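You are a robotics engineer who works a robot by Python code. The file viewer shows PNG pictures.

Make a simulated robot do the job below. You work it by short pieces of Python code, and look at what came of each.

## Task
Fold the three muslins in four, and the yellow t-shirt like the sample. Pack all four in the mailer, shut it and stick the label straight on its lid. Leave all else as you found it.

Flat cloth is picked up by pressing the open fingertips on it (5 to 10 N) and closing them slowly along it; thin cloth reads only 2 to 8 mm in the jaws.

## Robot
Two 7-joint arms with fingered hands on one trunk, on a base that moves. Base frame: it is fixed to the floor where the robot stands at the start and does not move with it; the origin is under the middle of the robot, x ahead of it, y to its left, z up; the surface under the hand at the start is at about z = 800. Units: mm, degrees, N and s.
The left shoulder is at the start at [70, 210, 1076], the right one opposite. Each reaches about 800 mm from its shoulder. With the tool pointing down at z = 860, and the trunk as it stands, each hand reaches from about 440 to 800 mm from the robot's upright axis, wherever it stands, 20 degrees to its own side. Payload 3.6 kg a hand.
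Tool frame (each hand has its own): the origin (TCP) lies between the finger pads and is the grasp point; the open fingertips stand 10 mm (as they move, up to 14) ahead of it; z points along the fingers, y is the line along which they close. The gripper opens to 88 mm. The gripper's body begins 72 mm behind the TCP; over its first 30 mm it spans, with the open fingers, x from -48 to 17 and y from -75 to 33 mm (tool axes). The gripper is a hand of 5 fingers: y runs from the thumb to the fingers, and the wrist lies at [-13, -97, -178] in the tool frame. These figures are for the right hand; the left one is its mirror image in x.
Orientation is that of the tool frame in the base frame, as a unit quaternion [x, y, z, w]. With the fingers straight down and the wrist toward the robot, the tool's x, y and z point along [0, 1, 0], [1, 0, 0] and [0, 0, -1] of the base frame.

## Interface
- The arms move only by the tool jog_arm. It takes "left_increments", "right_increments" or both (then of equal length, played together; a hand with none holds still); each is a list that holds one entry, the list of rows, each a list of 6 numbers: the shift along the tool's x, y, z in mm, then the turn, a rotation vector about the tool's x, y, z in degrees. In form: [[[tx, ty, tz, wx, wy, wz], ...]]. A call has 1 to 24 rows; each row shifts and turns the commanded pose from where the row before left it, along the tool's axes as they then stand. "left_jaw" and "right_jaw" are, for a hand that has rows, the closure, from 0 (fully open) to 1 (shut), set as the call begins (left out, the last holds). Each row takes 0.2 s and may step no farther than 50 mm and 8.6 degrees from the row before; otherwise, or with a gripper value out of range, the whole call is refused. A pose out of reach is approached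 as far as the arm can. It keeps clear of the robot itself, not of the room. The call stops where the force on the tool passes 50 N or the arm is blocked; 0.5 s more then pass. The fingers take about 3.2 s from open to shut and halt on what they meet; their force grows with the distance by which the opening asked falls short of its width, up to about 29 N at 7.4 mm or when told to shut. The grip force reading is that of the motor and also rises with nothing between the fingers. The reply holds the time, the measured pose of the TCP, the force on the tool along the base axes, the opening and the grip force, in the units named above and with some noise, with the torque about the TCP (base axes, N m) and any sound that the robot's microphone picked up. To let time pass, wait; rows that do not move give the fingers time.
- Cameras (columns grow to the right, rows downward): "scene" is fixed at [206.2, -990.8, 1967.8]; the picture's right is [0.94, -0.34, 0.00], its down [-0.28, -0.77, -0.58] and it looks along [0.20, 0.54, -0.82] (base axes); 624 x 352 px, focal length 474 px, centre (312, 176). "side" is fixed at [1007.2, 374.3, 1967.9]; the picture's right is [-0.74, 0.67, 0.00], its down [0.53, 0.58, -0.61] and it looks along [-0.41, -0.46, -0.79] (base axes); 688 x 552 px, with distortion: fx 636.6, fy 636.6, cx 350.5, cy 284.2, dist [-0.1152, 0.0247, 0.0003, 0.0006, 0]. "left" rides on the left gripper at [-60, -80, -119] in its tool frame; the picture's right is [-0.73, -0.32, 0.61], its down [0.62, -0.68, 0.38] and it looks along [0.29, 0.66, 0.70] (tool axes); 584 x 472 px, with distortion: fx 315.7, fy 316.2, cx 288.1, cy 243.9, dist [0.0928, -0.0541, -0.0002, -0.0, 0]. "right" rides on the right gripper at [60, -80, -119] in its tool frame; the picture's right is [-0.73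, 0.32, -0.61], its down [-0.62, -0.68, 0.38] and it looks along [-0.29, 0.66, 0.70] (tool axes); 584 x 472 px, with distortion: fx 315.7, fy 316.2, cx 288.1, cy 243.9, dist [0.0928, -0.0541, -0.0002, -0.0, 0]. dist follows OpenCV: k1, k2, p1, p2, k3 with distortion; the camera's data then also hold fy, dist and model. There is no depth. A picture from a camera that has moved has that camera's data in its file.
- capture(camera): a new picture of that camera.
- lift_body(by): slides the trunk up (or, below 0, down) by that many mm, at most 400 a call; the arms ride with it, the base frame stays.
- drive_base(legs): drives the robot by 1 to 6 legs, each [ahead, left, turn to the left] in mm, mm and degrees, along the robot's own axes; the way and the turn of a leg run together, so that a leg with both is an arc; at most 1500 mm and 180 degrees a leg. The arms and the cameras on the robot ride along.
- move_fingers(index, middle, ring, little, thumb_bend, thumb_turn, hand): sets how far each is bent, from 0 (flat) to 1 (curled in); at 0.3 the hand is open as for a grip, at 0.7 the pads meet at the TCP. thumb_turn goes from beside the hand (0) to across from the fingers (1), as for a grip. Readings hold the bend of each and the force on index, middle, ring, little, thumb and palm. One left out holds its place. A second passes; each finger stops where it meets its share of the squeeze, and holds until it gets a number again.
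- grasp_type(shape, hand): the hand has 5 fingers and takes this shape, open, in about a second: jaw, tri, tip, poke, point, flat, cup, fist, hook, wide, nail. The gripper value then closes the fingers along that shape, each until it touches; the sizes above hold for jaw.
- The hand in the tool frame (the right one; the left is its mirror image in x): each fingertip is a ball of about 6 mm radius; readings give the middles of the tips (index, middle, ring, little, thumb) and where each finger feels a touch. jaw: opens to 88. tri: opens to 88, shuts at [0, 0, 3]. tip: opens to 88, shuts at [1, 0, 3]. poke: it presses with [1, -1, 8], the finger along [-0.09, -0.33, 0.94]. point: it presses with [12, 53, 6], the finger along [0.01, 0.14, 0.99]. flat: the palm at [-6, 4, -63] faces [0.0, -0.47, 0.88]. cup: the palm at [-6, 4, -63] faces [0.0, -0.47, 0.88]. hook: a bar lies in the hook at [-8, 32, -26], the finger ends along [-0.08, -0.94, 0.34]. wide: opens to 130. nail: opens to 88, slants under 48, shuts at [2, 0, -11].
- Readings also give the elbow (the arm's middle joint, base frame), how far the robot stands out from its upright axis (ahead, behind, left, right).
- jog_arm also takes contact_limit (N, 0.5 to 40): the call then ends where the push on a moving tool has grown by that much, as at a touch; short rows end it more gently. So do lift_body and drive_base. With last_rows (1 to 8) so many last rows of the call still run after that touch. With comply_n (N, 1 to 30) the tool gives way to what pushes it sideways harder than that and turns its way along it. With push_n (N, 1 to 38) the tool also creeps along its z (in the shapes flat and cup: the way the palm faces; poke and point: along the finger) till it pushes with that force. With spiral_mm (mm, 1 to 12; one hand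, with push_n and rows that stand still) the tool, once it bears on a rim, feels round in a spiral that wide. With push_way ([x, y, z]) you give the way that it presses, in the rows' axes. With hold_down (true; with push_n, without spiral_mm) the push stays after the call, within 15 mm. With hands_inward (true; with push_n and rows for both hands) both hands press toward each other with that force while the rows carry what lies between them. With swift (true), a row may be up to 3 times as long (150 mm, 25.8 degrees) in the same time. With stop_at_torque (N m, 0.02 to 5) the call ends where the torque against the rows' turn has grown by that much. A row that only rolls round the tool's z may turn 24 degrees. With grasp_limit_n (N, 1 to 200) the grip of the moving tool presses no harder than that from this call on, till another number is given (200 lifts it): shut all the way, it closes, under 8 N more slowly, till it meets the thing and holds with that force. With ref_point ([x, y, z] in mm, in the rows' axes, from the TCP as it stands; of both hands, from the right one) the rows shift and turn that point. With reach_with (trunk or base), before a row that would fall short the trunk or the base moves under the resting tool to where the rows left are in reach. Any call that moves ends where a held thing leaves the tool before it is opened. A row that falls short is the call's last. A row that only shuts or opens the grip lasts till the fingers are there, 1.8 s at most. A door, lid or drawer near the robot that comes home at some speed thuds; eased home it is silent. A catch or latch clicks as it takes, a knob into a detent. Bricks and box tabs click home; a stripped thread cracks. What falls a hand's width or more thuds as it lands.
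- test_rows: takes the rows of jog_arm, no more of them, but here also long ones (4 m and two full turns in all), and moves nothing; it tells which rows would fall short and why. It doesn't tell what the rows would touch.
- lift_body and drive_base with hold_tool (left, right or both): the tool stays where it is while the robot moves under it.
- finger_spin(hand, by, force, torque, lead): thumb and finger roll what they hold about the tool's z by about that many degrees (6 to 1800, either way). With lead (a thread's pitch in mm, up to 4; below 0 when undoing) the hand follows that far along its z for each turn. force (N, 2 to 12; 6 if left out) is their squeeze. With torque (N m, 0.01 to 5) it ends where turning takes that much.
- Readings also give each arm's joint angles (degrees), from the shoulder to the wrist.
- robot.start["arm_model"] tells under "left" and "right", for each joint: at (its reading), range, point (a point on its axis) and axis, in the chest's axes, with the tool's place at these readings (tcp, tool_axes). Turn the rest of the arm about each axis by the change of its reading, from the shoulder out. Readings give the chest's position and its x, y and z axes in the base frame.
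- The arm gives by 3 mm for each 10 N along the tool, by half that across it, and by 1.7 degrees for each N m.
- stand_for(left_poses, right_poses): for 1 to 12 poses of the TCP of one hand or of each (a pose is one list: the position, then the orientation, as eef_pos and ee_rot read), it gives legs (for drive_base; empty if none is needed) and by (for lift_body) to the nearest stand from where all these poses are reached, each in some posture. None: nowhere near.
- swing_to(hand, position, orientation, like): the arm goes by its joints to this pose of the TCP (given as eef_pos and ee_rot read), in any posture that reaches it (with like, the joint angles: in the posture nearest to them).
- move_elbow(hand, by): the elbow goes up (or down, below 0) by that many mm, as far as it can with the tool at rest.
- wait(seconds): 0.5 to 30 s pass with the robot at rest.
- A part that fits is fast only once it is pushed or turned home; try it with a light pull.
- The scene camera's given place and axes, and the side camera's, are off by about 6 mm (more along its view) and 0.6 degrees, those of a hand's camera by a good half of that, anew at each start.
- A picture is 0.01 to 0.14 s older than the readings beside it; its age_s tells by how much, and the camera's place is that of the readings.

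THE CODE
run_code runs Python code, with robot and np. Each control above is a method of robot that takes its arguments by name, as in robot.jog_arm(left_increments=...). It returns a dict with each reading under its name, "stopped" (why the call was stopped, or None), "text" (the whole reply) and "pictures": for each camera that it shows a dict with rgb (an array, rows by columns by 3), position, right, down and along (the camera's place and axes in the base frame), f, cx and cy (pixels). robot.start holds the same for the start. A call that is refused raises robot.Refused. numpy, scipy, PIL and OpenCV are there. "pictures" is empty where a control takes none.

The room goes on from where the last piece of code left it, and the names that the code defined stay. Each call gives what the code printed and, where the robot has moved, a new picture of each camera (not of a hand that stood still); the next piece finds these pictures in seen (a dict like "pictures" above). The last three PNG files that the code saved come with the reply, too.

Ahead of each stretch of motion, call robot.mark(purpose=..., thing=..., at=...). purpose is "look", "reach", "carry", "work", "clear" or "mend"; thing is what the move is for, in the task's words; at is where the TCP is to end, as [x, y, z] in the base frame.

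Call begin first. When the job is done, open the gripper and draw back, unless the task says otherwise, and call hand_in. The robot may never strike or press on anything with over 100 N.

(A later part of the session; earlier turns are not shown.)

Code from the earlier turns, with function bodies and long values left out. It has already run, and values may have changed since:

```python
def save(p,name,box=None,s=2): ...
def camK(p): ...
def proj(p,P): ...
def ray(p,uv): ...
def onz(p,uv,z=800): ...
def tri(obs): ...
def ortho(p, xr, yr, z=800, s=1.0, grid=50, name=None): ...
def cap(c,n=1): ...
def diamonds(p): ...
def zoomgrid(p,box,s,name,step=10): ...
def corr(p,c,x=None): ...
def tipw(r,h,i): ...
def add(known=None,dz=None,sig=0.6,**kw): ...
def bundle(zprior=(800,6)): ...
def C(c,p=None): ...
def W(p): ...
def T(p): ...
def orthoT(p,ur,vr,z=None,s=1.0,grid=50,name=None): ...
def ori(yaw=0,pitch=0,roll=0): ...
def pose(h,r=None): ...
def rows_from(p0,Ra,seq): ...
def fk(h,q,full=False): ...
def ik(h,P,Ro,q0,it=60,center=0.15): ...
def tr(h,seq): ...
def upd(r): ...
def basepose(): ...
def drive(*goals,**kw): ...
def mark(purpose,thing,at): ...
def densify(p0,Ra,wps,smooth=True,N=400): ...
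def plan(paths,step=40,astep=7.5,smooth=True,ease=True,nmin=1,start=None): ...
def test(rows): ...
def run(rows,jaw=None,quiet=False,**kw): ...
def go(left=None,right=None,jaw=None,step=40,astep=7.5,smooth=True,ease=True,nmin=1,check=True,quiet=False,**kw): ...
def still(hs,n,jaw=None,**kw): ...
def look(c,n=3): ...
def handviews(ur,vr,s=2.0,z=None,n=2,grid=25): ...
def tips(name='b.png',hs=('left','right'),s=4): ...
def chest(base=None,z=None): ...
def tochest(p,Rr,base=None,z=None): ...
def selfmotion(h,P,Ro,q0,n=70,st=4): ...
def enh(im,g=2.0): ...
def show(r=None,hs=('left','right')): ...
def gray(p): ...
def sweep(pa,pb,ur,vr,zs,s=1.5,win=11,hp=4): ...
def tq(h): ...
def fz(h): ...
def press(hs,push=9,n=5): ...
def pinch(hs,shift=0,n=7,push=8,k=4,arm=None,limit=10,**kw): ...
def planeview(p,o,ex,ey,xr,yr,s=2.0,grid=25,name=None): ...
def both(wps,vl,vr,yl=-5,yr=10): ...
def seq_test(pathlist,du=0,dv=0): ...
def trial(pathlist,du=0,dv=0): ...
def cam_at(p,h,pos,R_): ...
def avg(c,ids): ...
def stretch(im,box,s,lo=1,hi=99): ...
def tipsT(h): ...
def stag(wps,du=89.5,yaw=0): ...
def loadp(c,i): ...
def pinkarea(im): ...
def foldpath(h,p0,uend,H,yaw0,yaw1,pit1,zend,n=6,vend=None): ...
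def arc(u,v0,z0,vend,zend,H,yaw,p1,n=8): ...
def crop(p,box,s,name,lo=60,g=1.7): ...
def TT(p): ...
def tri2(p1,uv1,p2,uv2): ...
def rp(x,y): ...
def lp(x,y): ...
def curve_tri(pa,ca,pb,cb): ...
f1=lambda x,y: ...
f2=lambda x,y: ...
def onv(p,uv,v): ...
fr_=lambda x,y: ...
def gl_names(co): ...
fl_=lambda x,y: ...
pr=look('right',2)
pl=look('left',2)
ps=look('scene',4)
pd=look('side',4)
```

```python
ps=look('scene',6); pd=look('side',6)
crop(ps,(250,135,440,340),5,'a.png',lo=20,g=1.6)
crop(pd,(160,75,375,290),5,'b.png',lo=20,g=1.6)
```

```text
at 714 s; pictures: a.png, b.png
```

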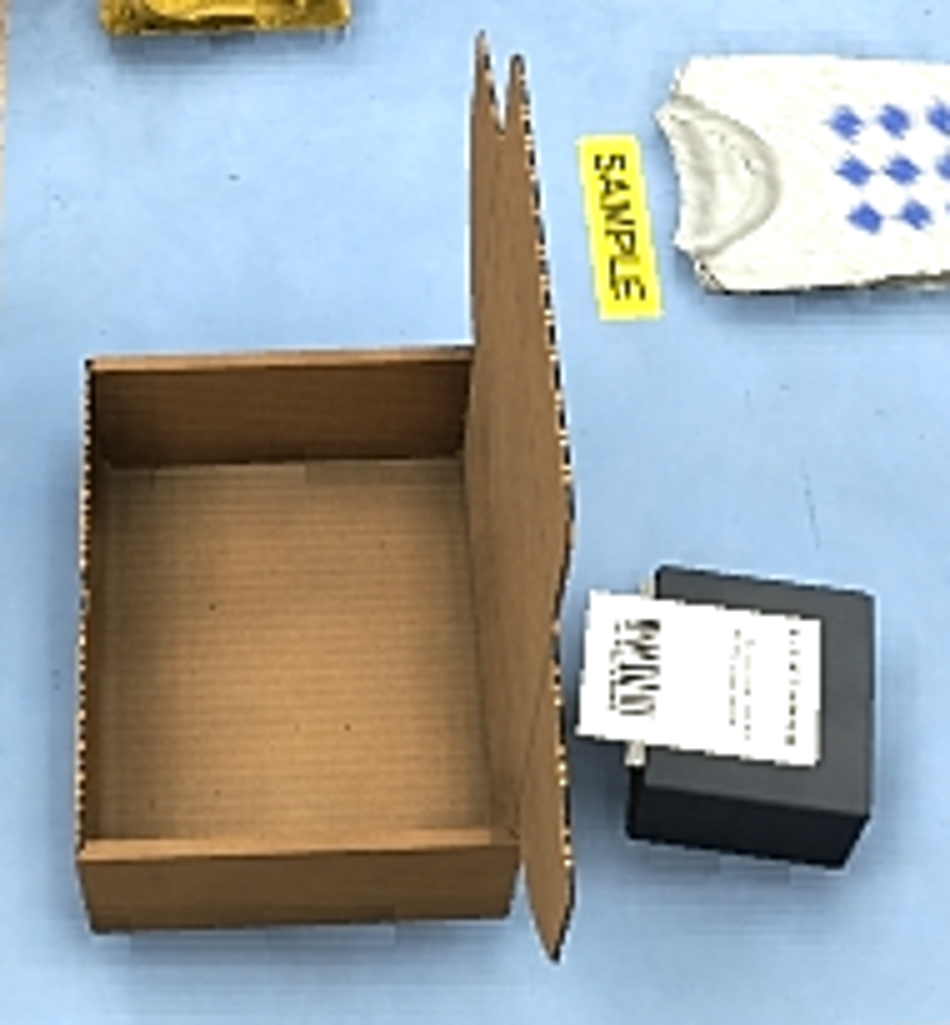

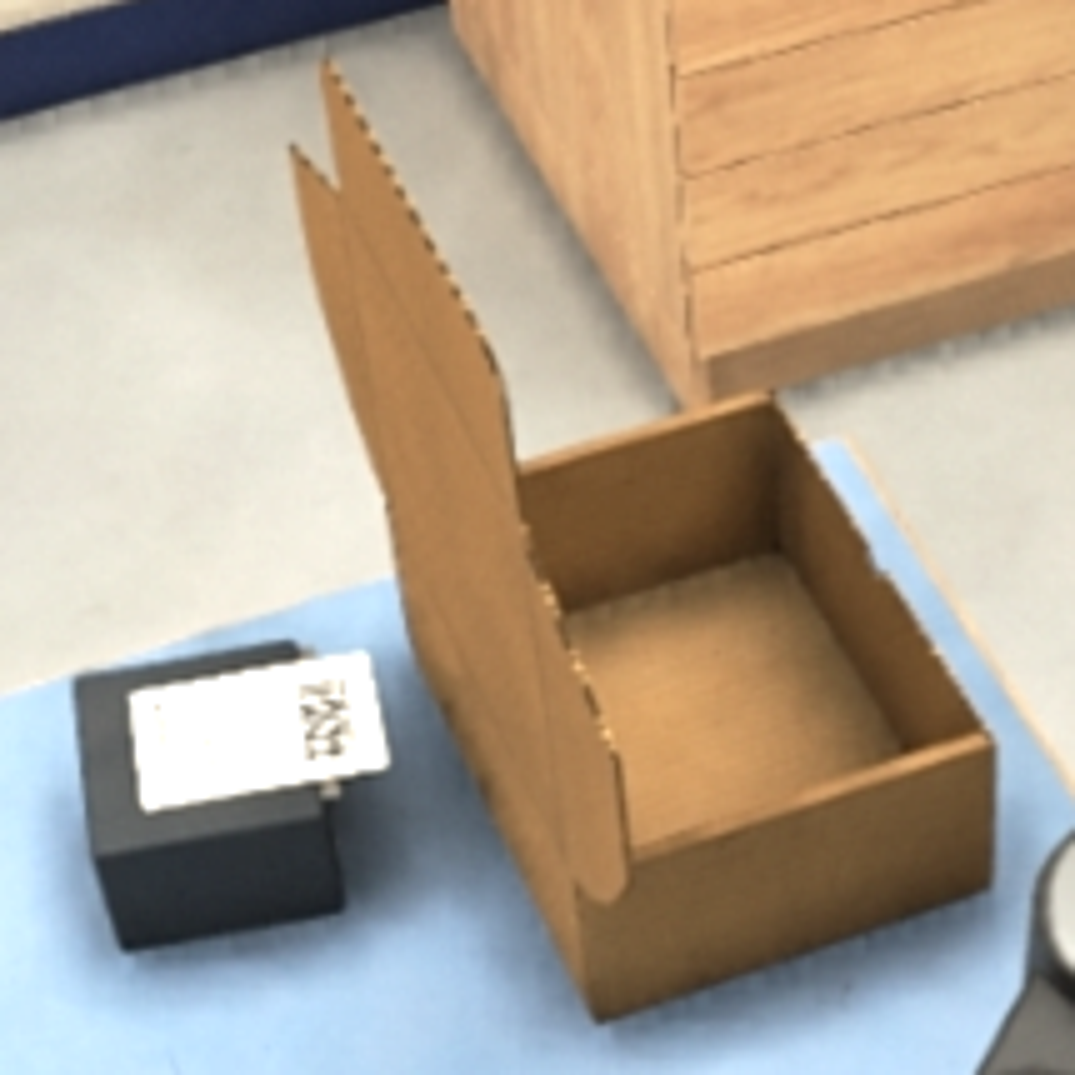

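```python
planeview(pd,(609,0,0),(0,-1,0),(0,0,1),(100,630),(790,1240),s=2,grid=50,name='a.png')
planeview(ps,(609,0,0),(0,-1,0),(0,0,1),(100,630),(790,1240),s=2,grid=50,name='b.png')
S=lambda x,y:(250+x/5-0.4,135+y/5-0.4); D=lambda x,y:(160+x/5-0.4,75+y/5-0.4)
for n,a,b in [('L dust tip',S(481,32),D(608,902)),('R dust tip',S(555,961),D(293,146)),('R top',S(572,545),D(328,58)),('L top',S(517,55),D(622,757)),
              ('rim FL',S(88,357),D(995,740)),('rim FR',S(78,858),D(770,390))]:
    print(n,tri2(ps,a,pd,b))
```

```text
L dust tip (array([ 620.6, -115.8, 1023.1]), 14.1)
R dust tip (array([ 603.1, -594.8, 1049.7]), 2.1)
R top (array([ 607.1, -479.7, 1173.2]), 3.9)
L top (array([ 615.3, -155.7, 1059.5]), 21.2)
rim FL (array([ 406.6, -229.4,  908. ]), 0.3)
rim FR (array([ 406.3, -495.3,  906.1]), 0.6)
at 714 s; pictures: a.png, b.png
```

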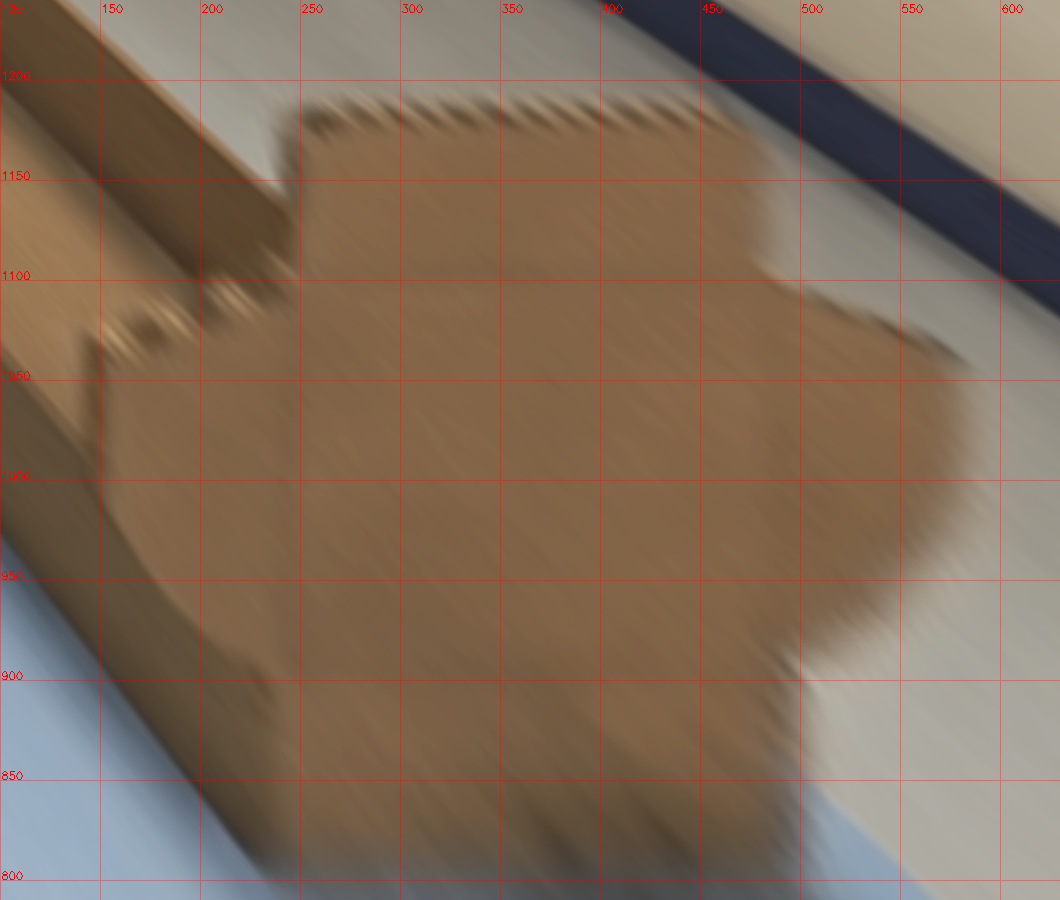

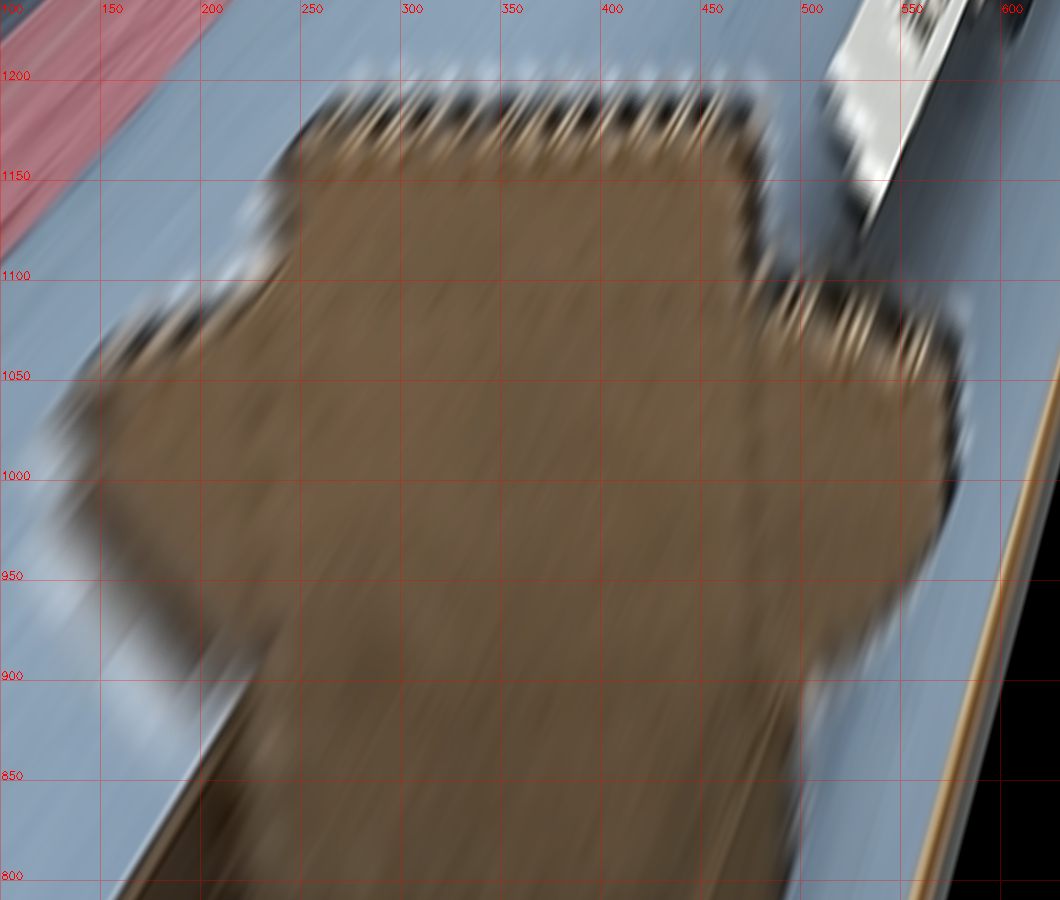

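```python
def stag2(wps,du=105,dv=0,rollL=0):
    R=[];L=[]
    for w in wps:
        u,v,z,p=w[:4]; rl=w[4] if len(w)>4 else rollL
        R.append(((u,v,z),ori(90,p,0))); L.append(((u+du,v+dv,z),ori(-90,-p,rl)))
    return {'left':L,'right':R}
mark('reach','yellow t-shirt',[424,70,852])
drive((0,60,0))
P=stag2([(470,130,885,-5),(424,66,856,0)],du=105,dv=7)
trial([P,stag2([(424,70,812,0),(424,95,812,0),(430,150,900,0),(442,150,1110,0)],du=105,dv=7)])
```

```text
t 715.8 stopped: None base [3.6, 60.8, 0.2]
  left [629.3 196.8 880.8] ypr [-89.7  15.1   0.2] F [-1.9  0.   0.4] tq(tool) [ 0.05  0.21 -0.13] gap 31.1 gf 0.1 ff [0.0, 0.0, 0.0, 0.0, 0.0, 0.1] q [82, 30, -82, 48, 133, -75, -80]
  right [540.1 195.5 880.9] ypr [ 90.5 -14.9   0.2] F [-0.6  0.5  0.2] tq(tool) [ 0.12 -0.08  0.02] gap 31.5 gf 0.2 ff [0.0, 0.0, 0.0, 0.0, 0.0, 0.0] q [92, -6, -93, 53, 105, -70, -34]
every row is in reach
left fingertips at the last pose, as now bent (base frame): [[558.0, -35.0, 1105.0], [571.0, -39.0, 1106.0], [584.0, -44.0, 1109.0], [596.0, -49.0, 1119.0], [576.0, 6.0, 1107.0]]
right fingertips at the last pose, as now bent (base frame): [[469.0, 32.0, 1105.0], [482.0, 28.0, 1106.0], [496.0, 24.0, 1109.0], [509.0, 22.0, 1119.0], [460.0, -12.0, 1107.0]]
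at 716 s; pictures: scene, right, left, side
```

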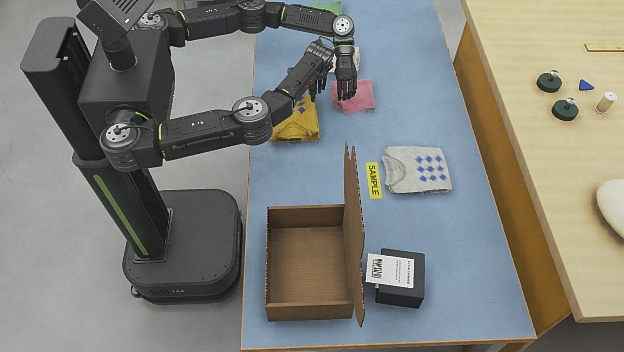

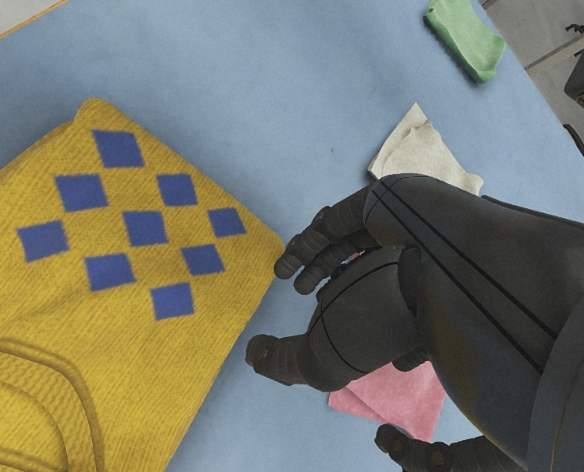

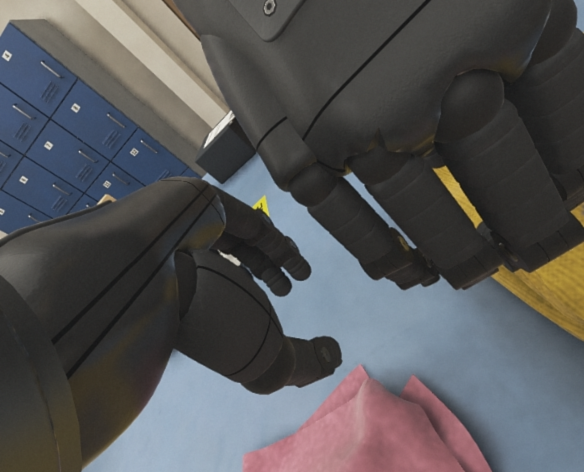

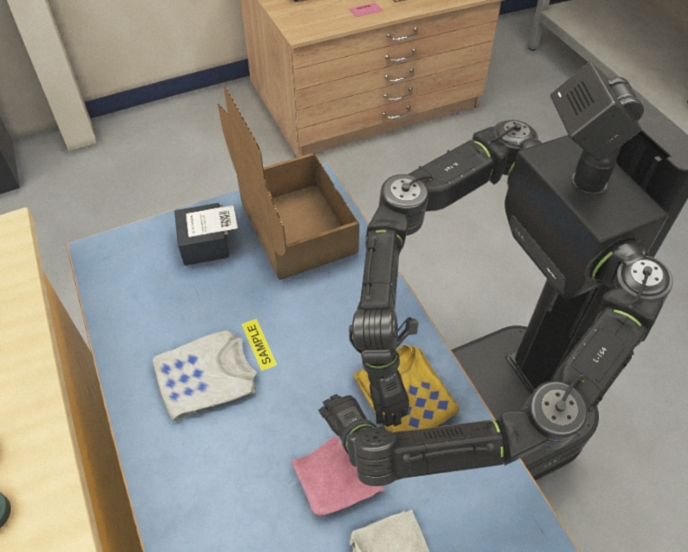

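```python
mark('reach','yellow t-shirt',[424,66,856])
go(**P,jaw=0.5,step=35)
handviews((380,580),(20,160),s=4,z=812)
save(look('right',2),'b.png',None,1.7); save(look('left',2),'c.png',None,1.7)
```

```text
t 718.5 stopped: None base [3.6, 60.8, 0.2]
  left [529.   72.3 855.4] ypr [-89.8  -0.1   0.2] F [-0.7 -0.1  0.5] tq(tool) [ 0.06  0.06 -0.05] gap 42.7 gf 0.1 ff [0.0, 0.0, 0.0, 0.0, 0.0, 0.1] q [89, 29, -96, 86, 113, -54, -42]
  right [425.2  66.4 855. ] ypr [89.8 -0.2  0.1] F [-0.4  1.2 -0.7] tq(tool) [ 0.1  -0.04  0.  ] gap 42.7 gf 0.1 ff [0.0, 0.0, 0.0, 0.0, 0.0, 0.0] q [87, 36, -94, 112, 95, -50, -17]
at 718 s; pictures: scene, right, left, side, a.png, b.png, c.png
```

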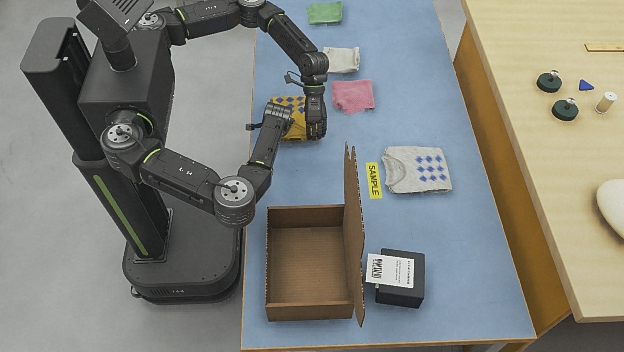

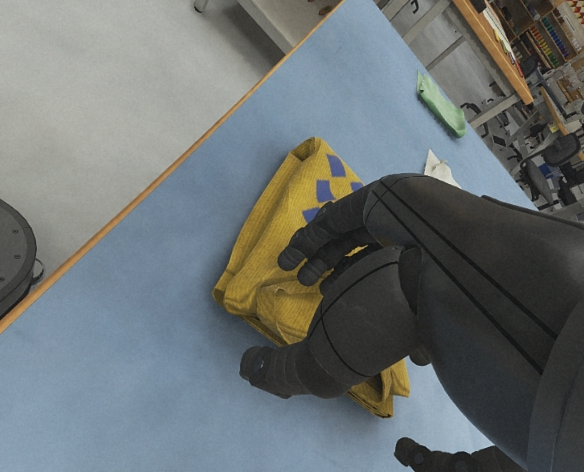

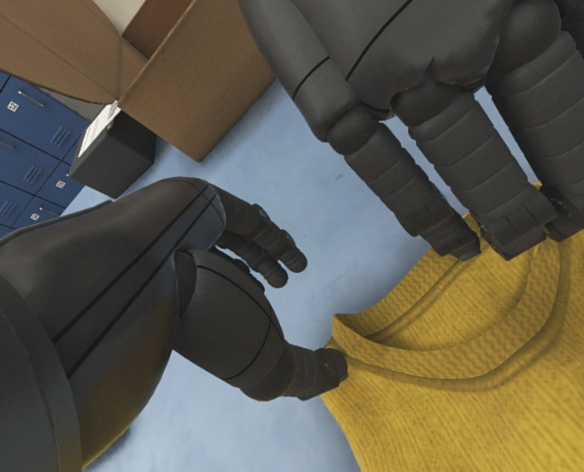

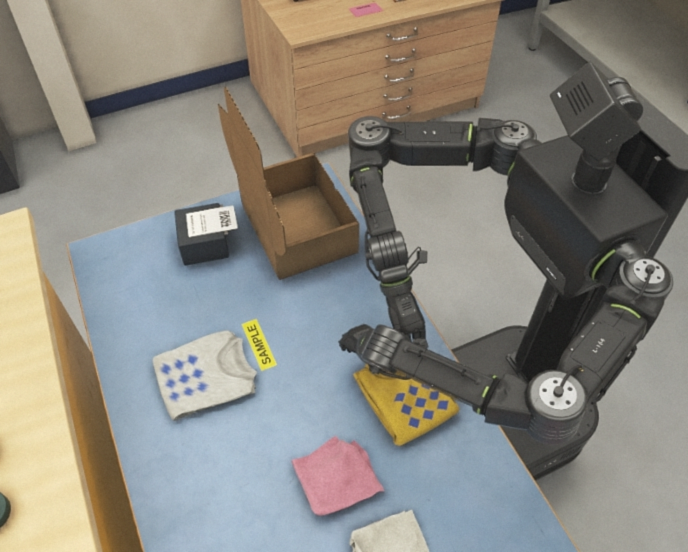

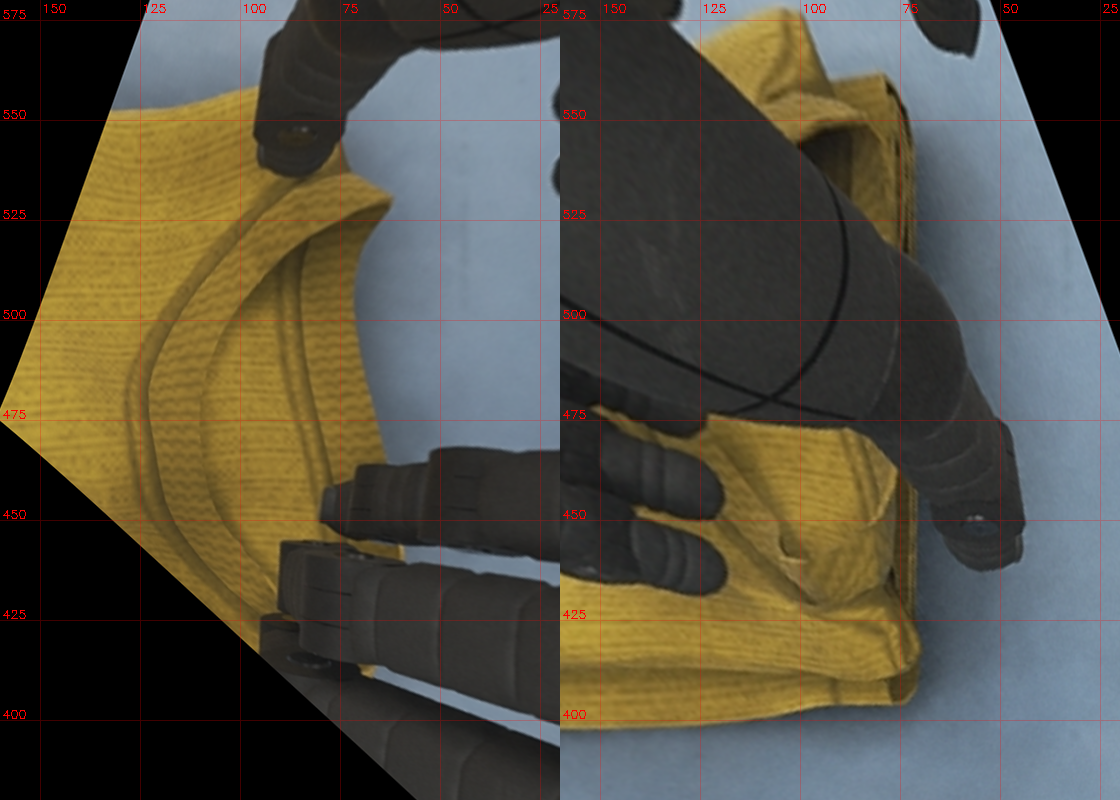

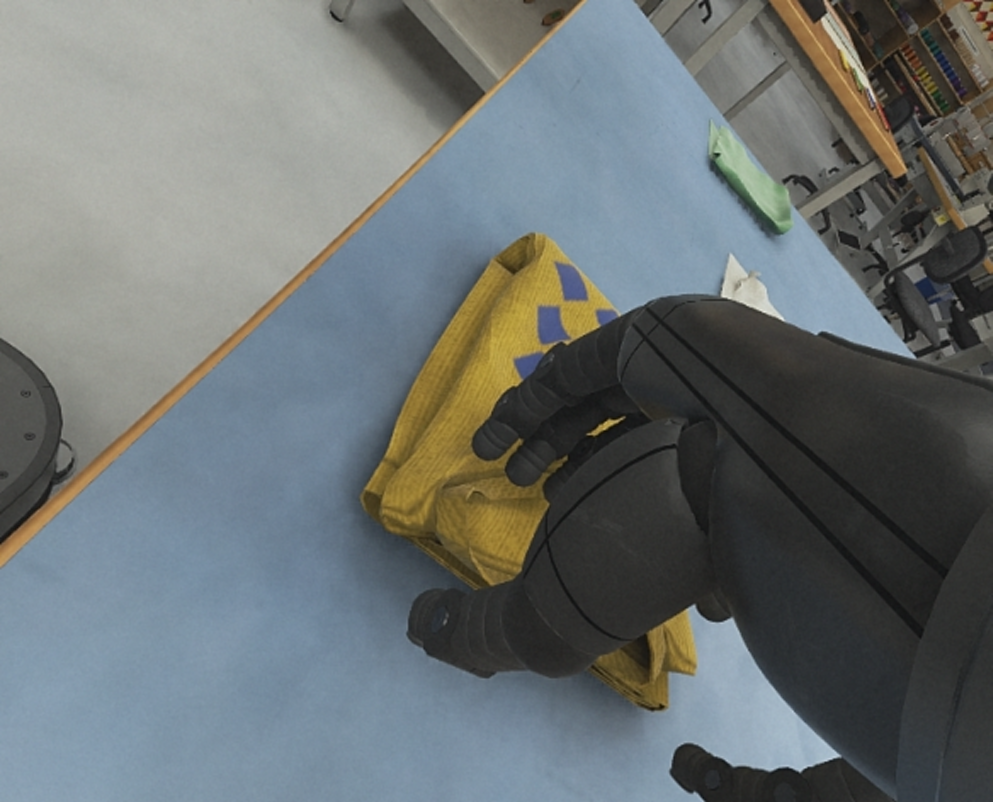

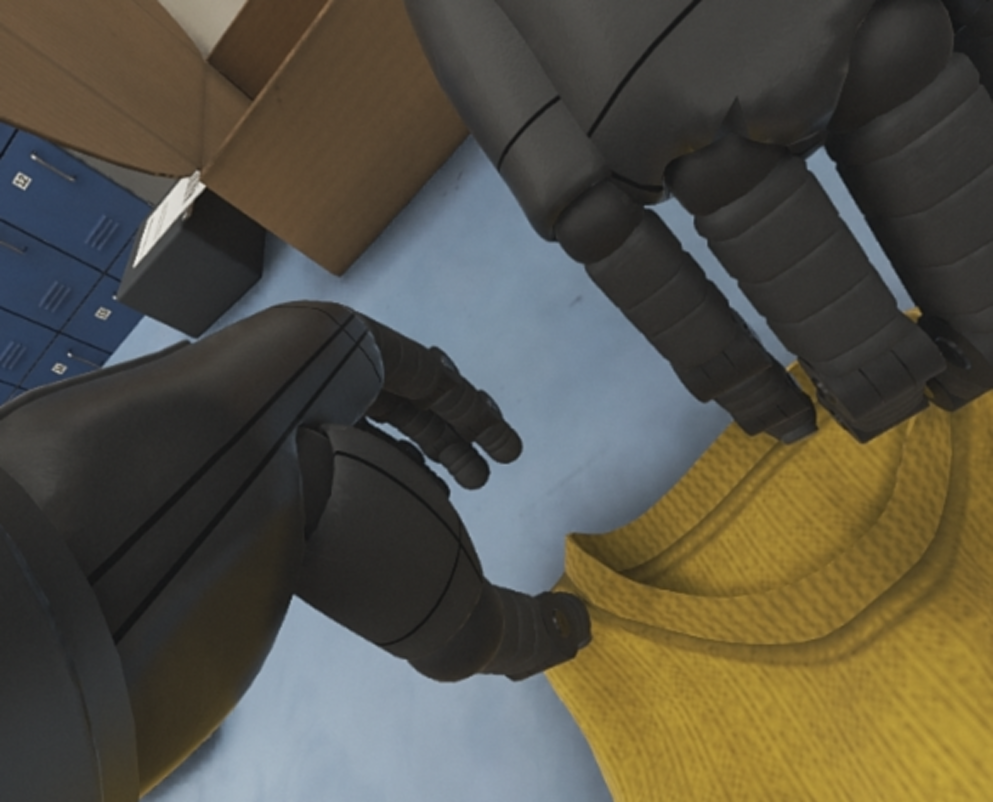

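```python
mark('reach','yellow t-shirt',[426,78,812])
go(**stag2([(426,78,819,0)],du=105,dv=2),step=14,quiet=True)
a=press(['left','right'],10)
tips('b.png')
```

```text
t 721.9 stopped: None base [3.6, 60.8, 0.2]
  left [530.7  80.7 815.6] ypr [-90.1  -0.2   0.1] F [-0.8 -0.7  9.5] tq(tool) [ 0.29  0.06 -0.05] gap 43.8 gf 0.0 ff [0.1, 0.0, 0.0, 0.0, 0.0, 0.1] q [85, 29, -97, 84, 113, -51, -46]
  right [425.6  78.6 815.9] ypr [90.4  0.7 -0.5] F [-0.2 -0.4  7.6] tq(tool) [-0.17 -0.1   0.01] gap 43.4 gf 0.1 ff [0.0, 0.0, 0.0, 0.0, 0.1, 0.0] q [82, 33, -96, 109, 90, -46, -18]
left push 7.8 arm toward fingers -32.8 half span 27.9
right push 6.6 arm toward fingers 32.0 half span 27.7
at 722 s; pictures: scene, right, left, side, b.png
```

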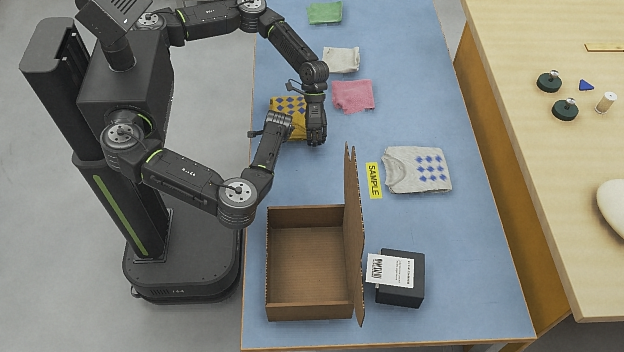

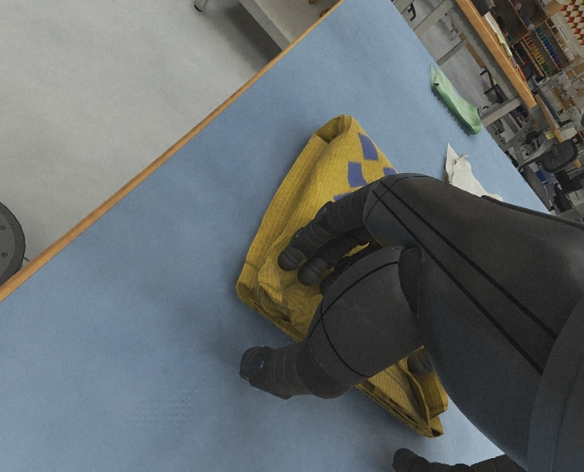

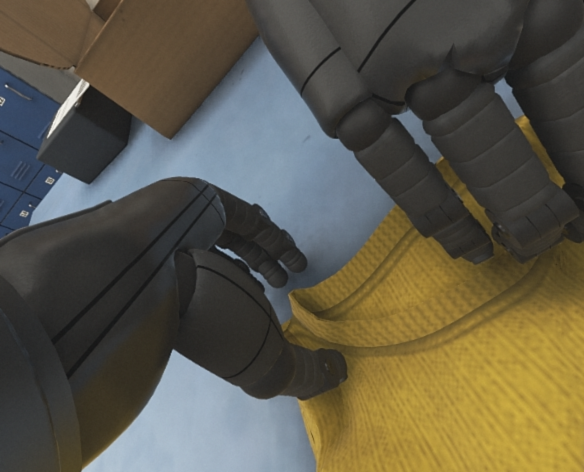

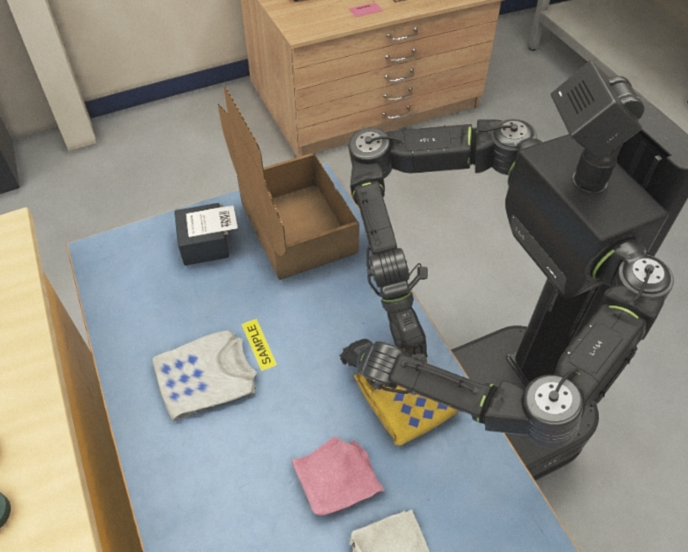

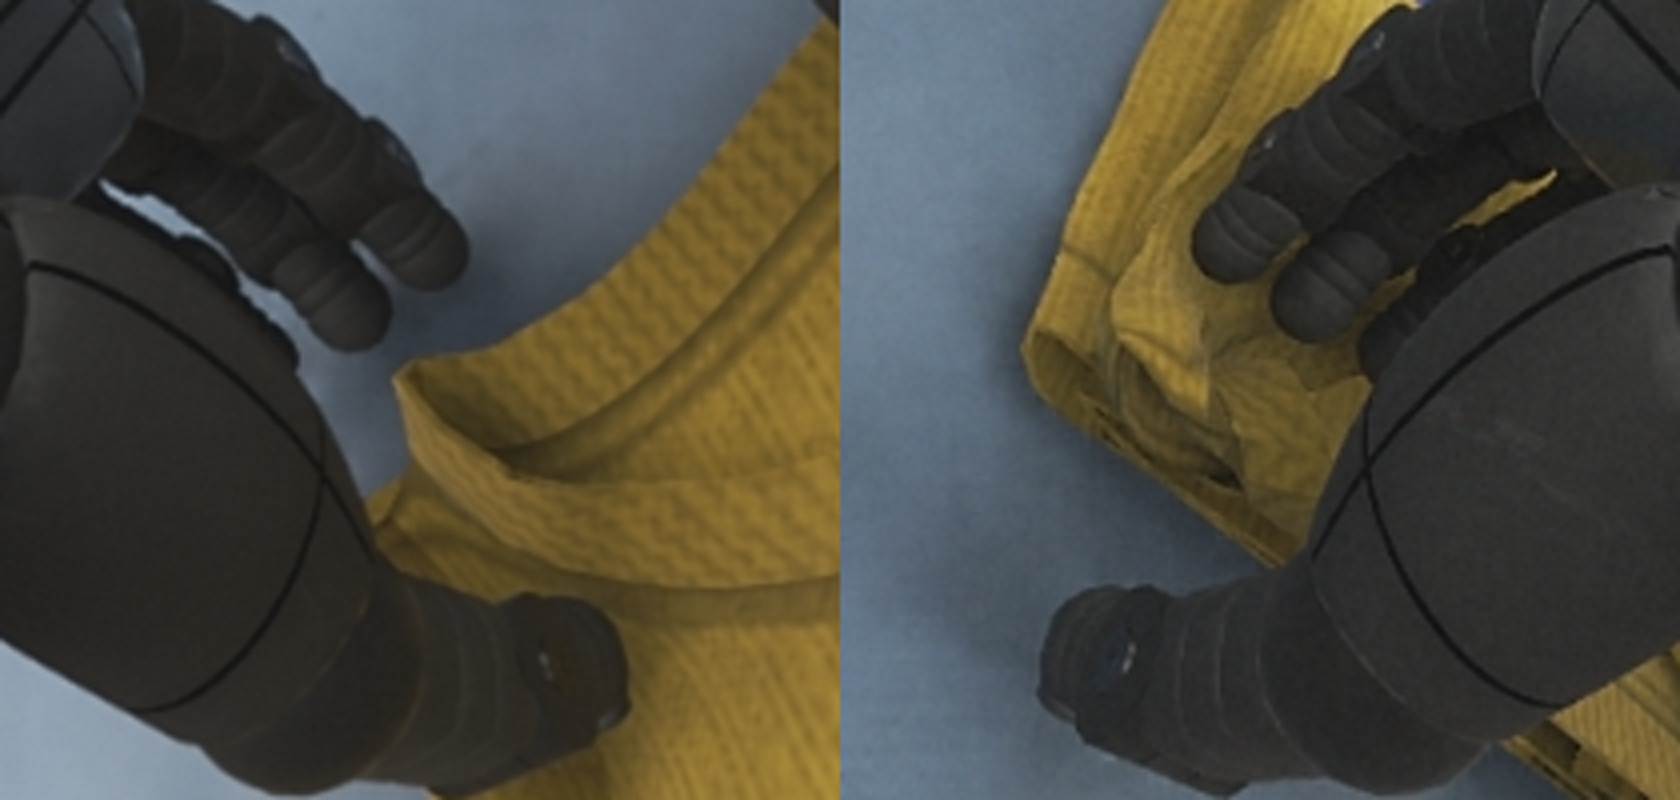

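```python
mark('work','yellow t-shirt',[426,99,815])
go(**stag2([(426,78,815,9)],du=105,dv=2),astep=4,quiet=True)
r=pinch(['left','right'],{'right':20,'left':-20},n=10,push=8,k=7,limit=16)
mark('carry','yellow t-shirt',[428,108,865])
go(**stag2([(427,106,865,9)],du=105,dv=2),step=12)
tips('b.png')
save(look('scene',3),'c.png',(255,85,345,160),10)
```

```text
t 726.0 stopped: None base [3.6, 60.8, 0.2]
  left [531.5  99.8 814.7] ypr [-90.1  -8.6  -0.4] F [ 0.1 -1.7  7.3] tq(tool) [ 0.1   0.06 -0.01] gap 0.0 gf 16.3 ff [0.1, 0.1, 0.1, 0.1, 0.1, 0.1] q [88, 28, -100, 83, 109, -56, -42]
  right [425.7  98.  815.8] ypr [89.7  8.8  0.5] F [-1.9  1.6  8.1] tq(tool) [ 0.05 -0.12 -0.01] gap 1.8 gf 16.1 ff [0.0, 0.0, 0.0, 0.0, 0.0, 0.1] q [77, 34, -93, 108, 92, -40, -22]
t 727.9 stopped: None base [3.5, 60.9, 0.2]
  left [532.  109.5 861.9] ypr [-90.   -8.7   0. ] F [ 0.3 -0.1  0.1] tq(tool) [ 0.03 -0.06  0.05] gap 0.0 gf 16.4 ff [0.1, 0.0, 0.0, 0.1, 0.0, 0.0] q [92, 30, -97, 86, 110, -61, -40]
  right [427.1 106.5 861.1] ypr [90.2  8.7  0.1] F [-1.4  0.6 -0.7] tq(tool) [ 0.03 -0.16  0.11] gap 1.4 gf 15.7 ff [0.1, 0.0, 0.0, 0.0, 0.0, 0.1] q [81, 33, -90, 110, 95, -44, -19]
at 728 s; pictures: scene, right, left, side, b.png, c.png
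```

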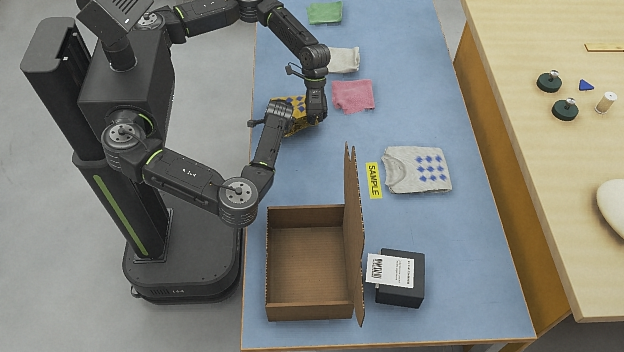

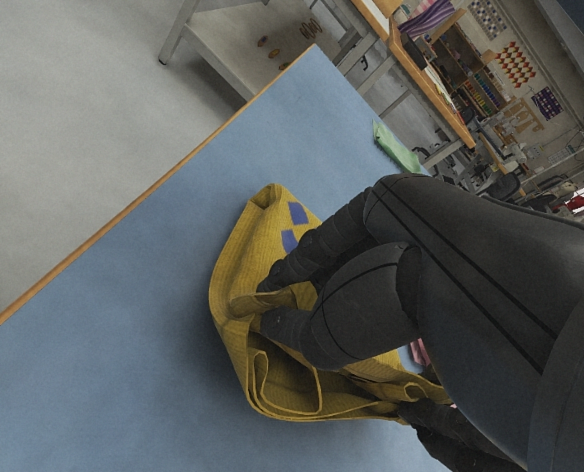

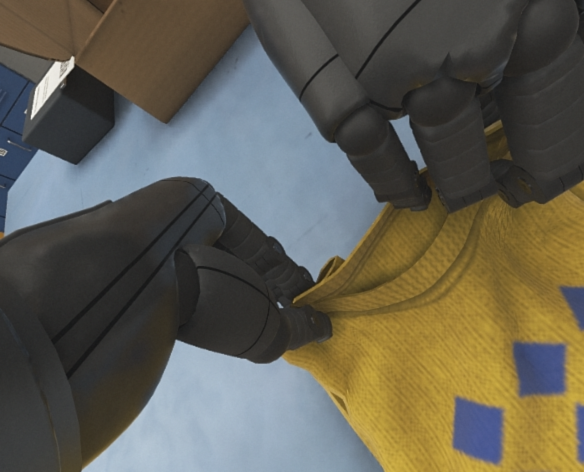

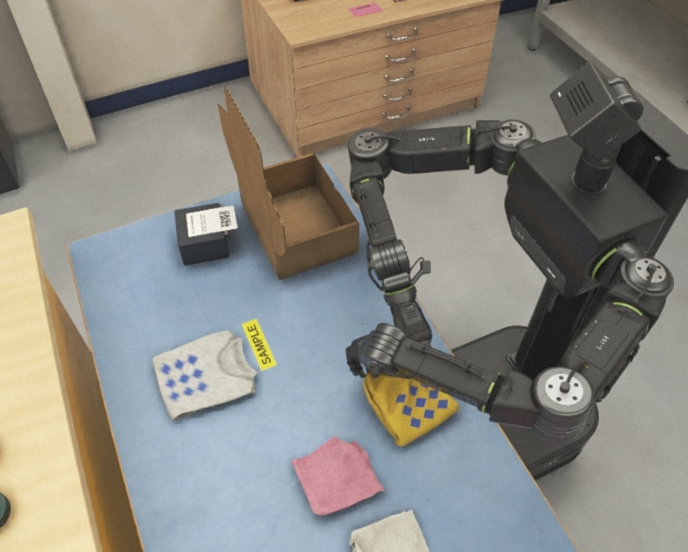

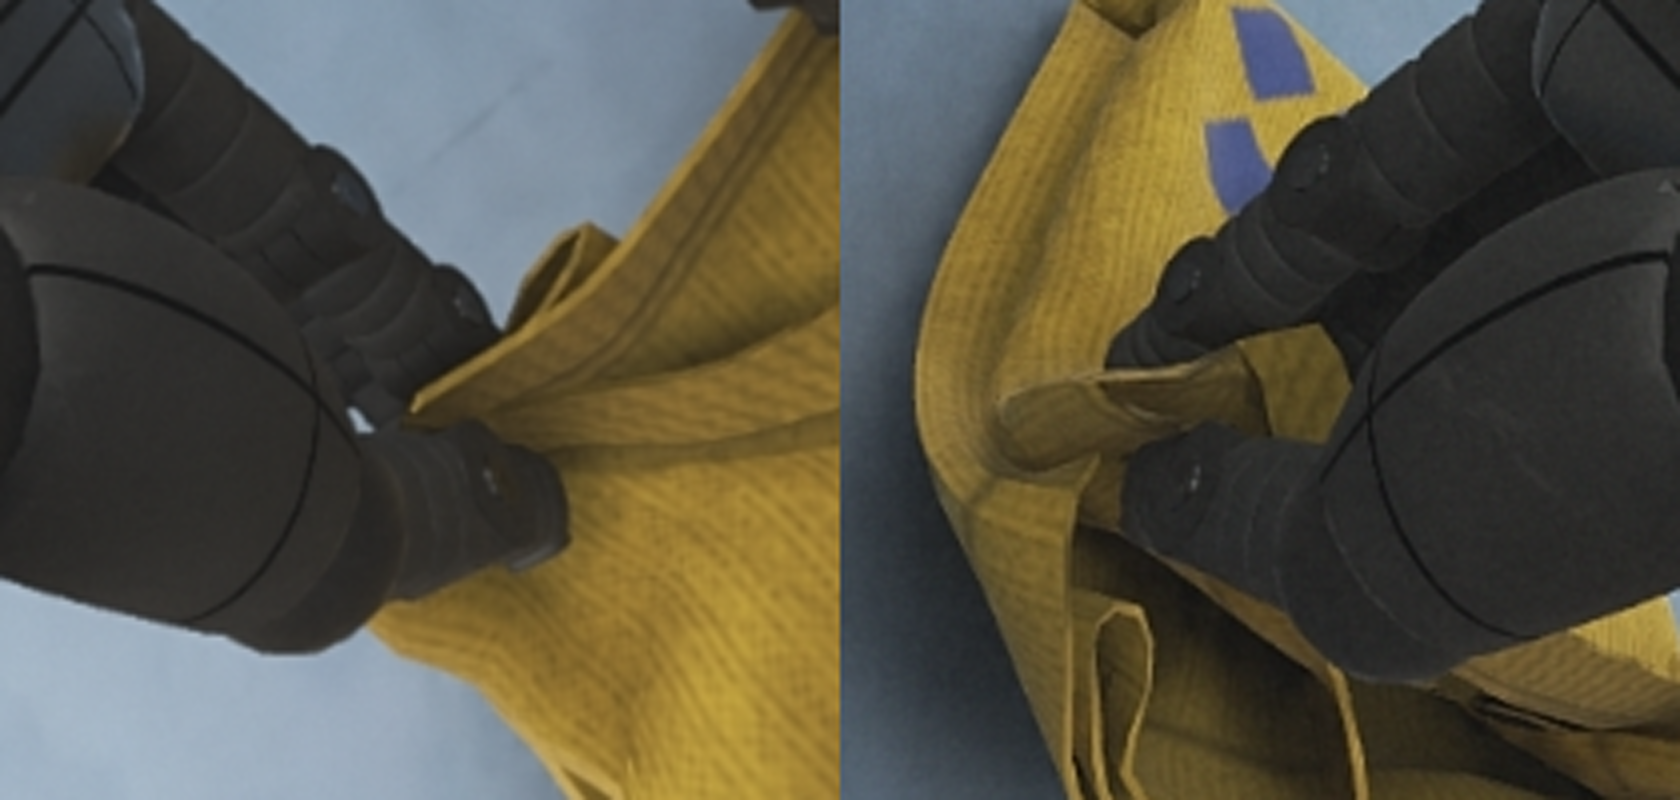

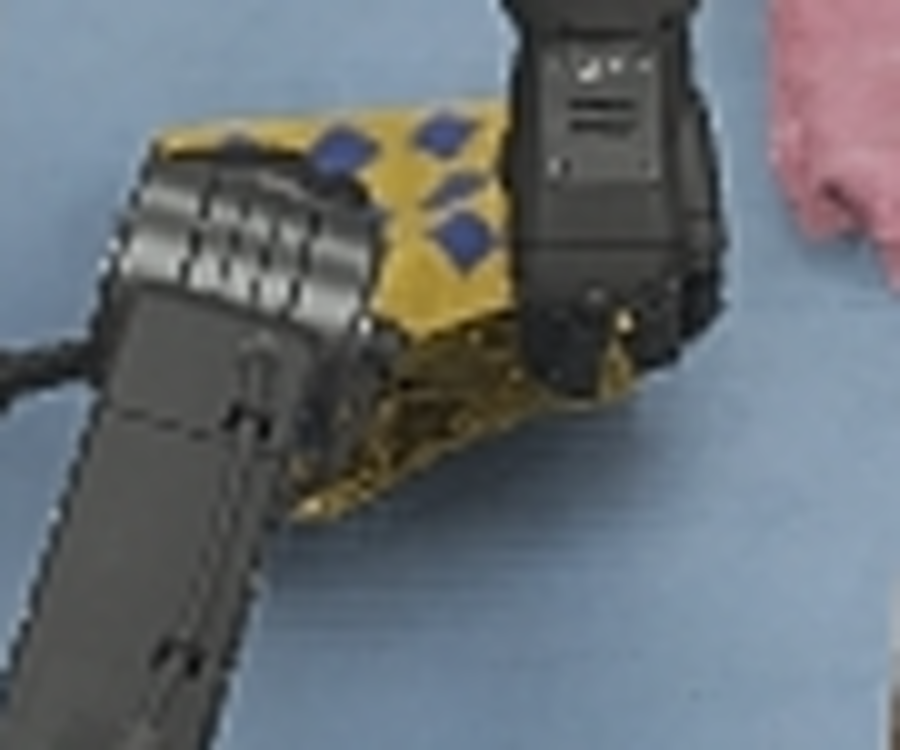

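```python
pr=look('right',4)
crop(pr,(195,250,470,440),5,'a.png',lo=5,g=2.0)
```

```text
at 728 s; pictures: a.png
```

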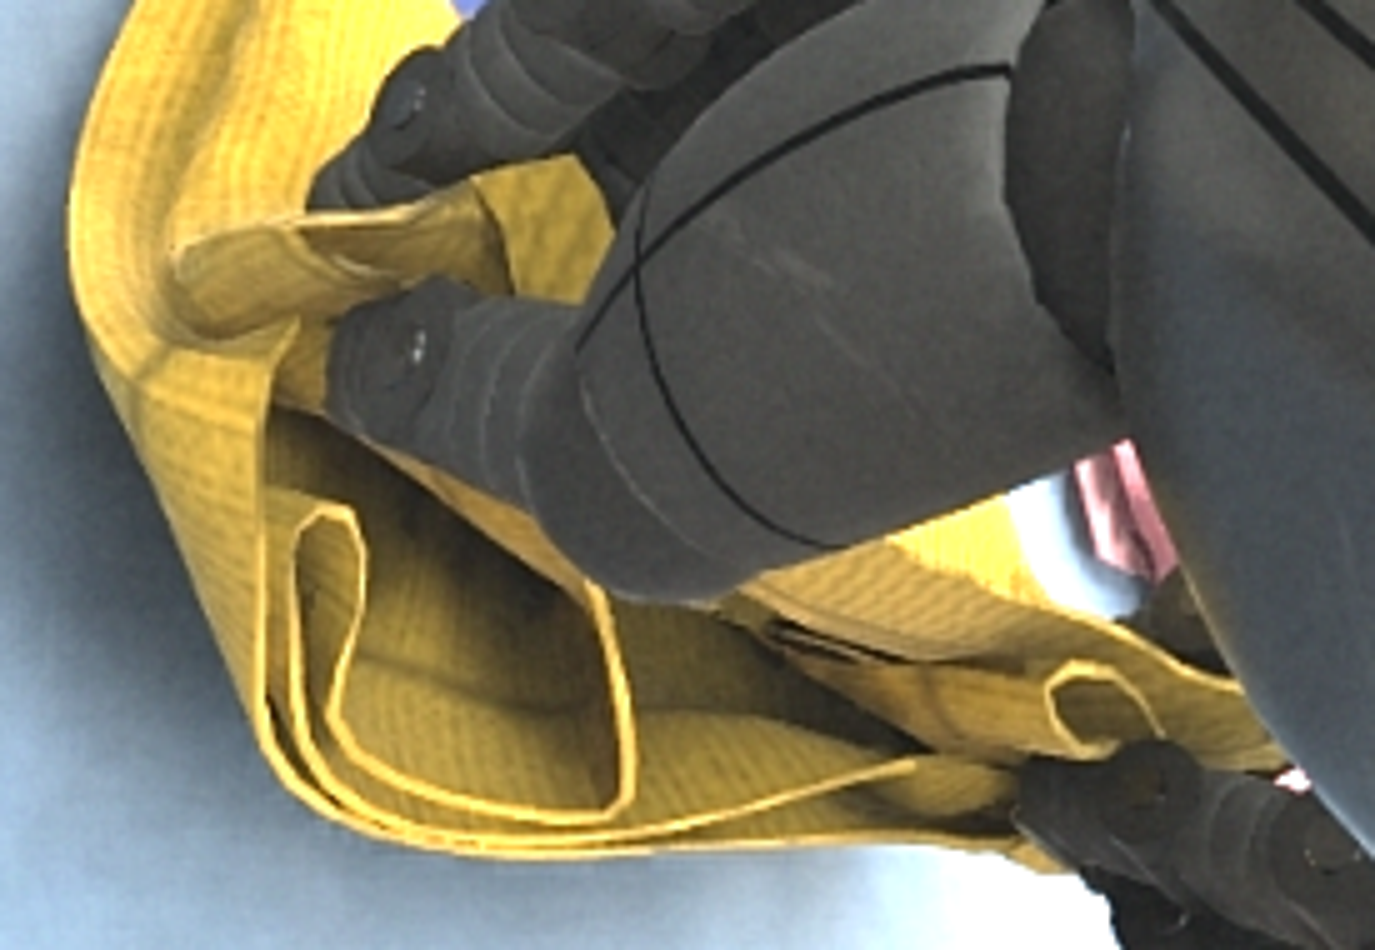

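```python
mark('carry','yellow t-shirt',[440,170,1030])
go(**stag2([(430,140,920,6),(435,175,975,2),(440,170,1030,0)],du=105,dv=2),step=22)
pr=look('right',3)
crop(pr,(120,220,470,472),3.6,'a.png',lo=5,g=1.8)
save(look('scene',3),'c.png',(255,45,365,160),8)
save(look('side',3),'b.png',(320,320,480,480),6)
```

```text
t 730.8 stopped: None base [3.5, 60.9, 0.2]
  left [ 544.5  171.1 1029.6] ypr [-90.   -0.5  -0.2] F [ 0.1 -0.3 -0.2] tq(tool) [ 0.04 -0.05  0.04] gap 0.0 gf 16.1 ff [0.1, 0.1, 0.1, 0.0, 0.0, 0.1] q [109, 38, -96, 79, 131, -75, -50]
  right [ 440.2  169.5 1030.4] ypr [90.   0.1 -0.2] F [-1.1  0.9 -0.9] tq(tool) [ 0.08 -0.12  0.08] gap 1.4 gf 16.3 ff [0.0, 0.0, 0.0, 0.0, 0.0, 0.1] q [102, 15, -81, 93, 109, -65, -11]
at 732 s; pictures: scene, right, left, side, a.png, c.png, b.png
```

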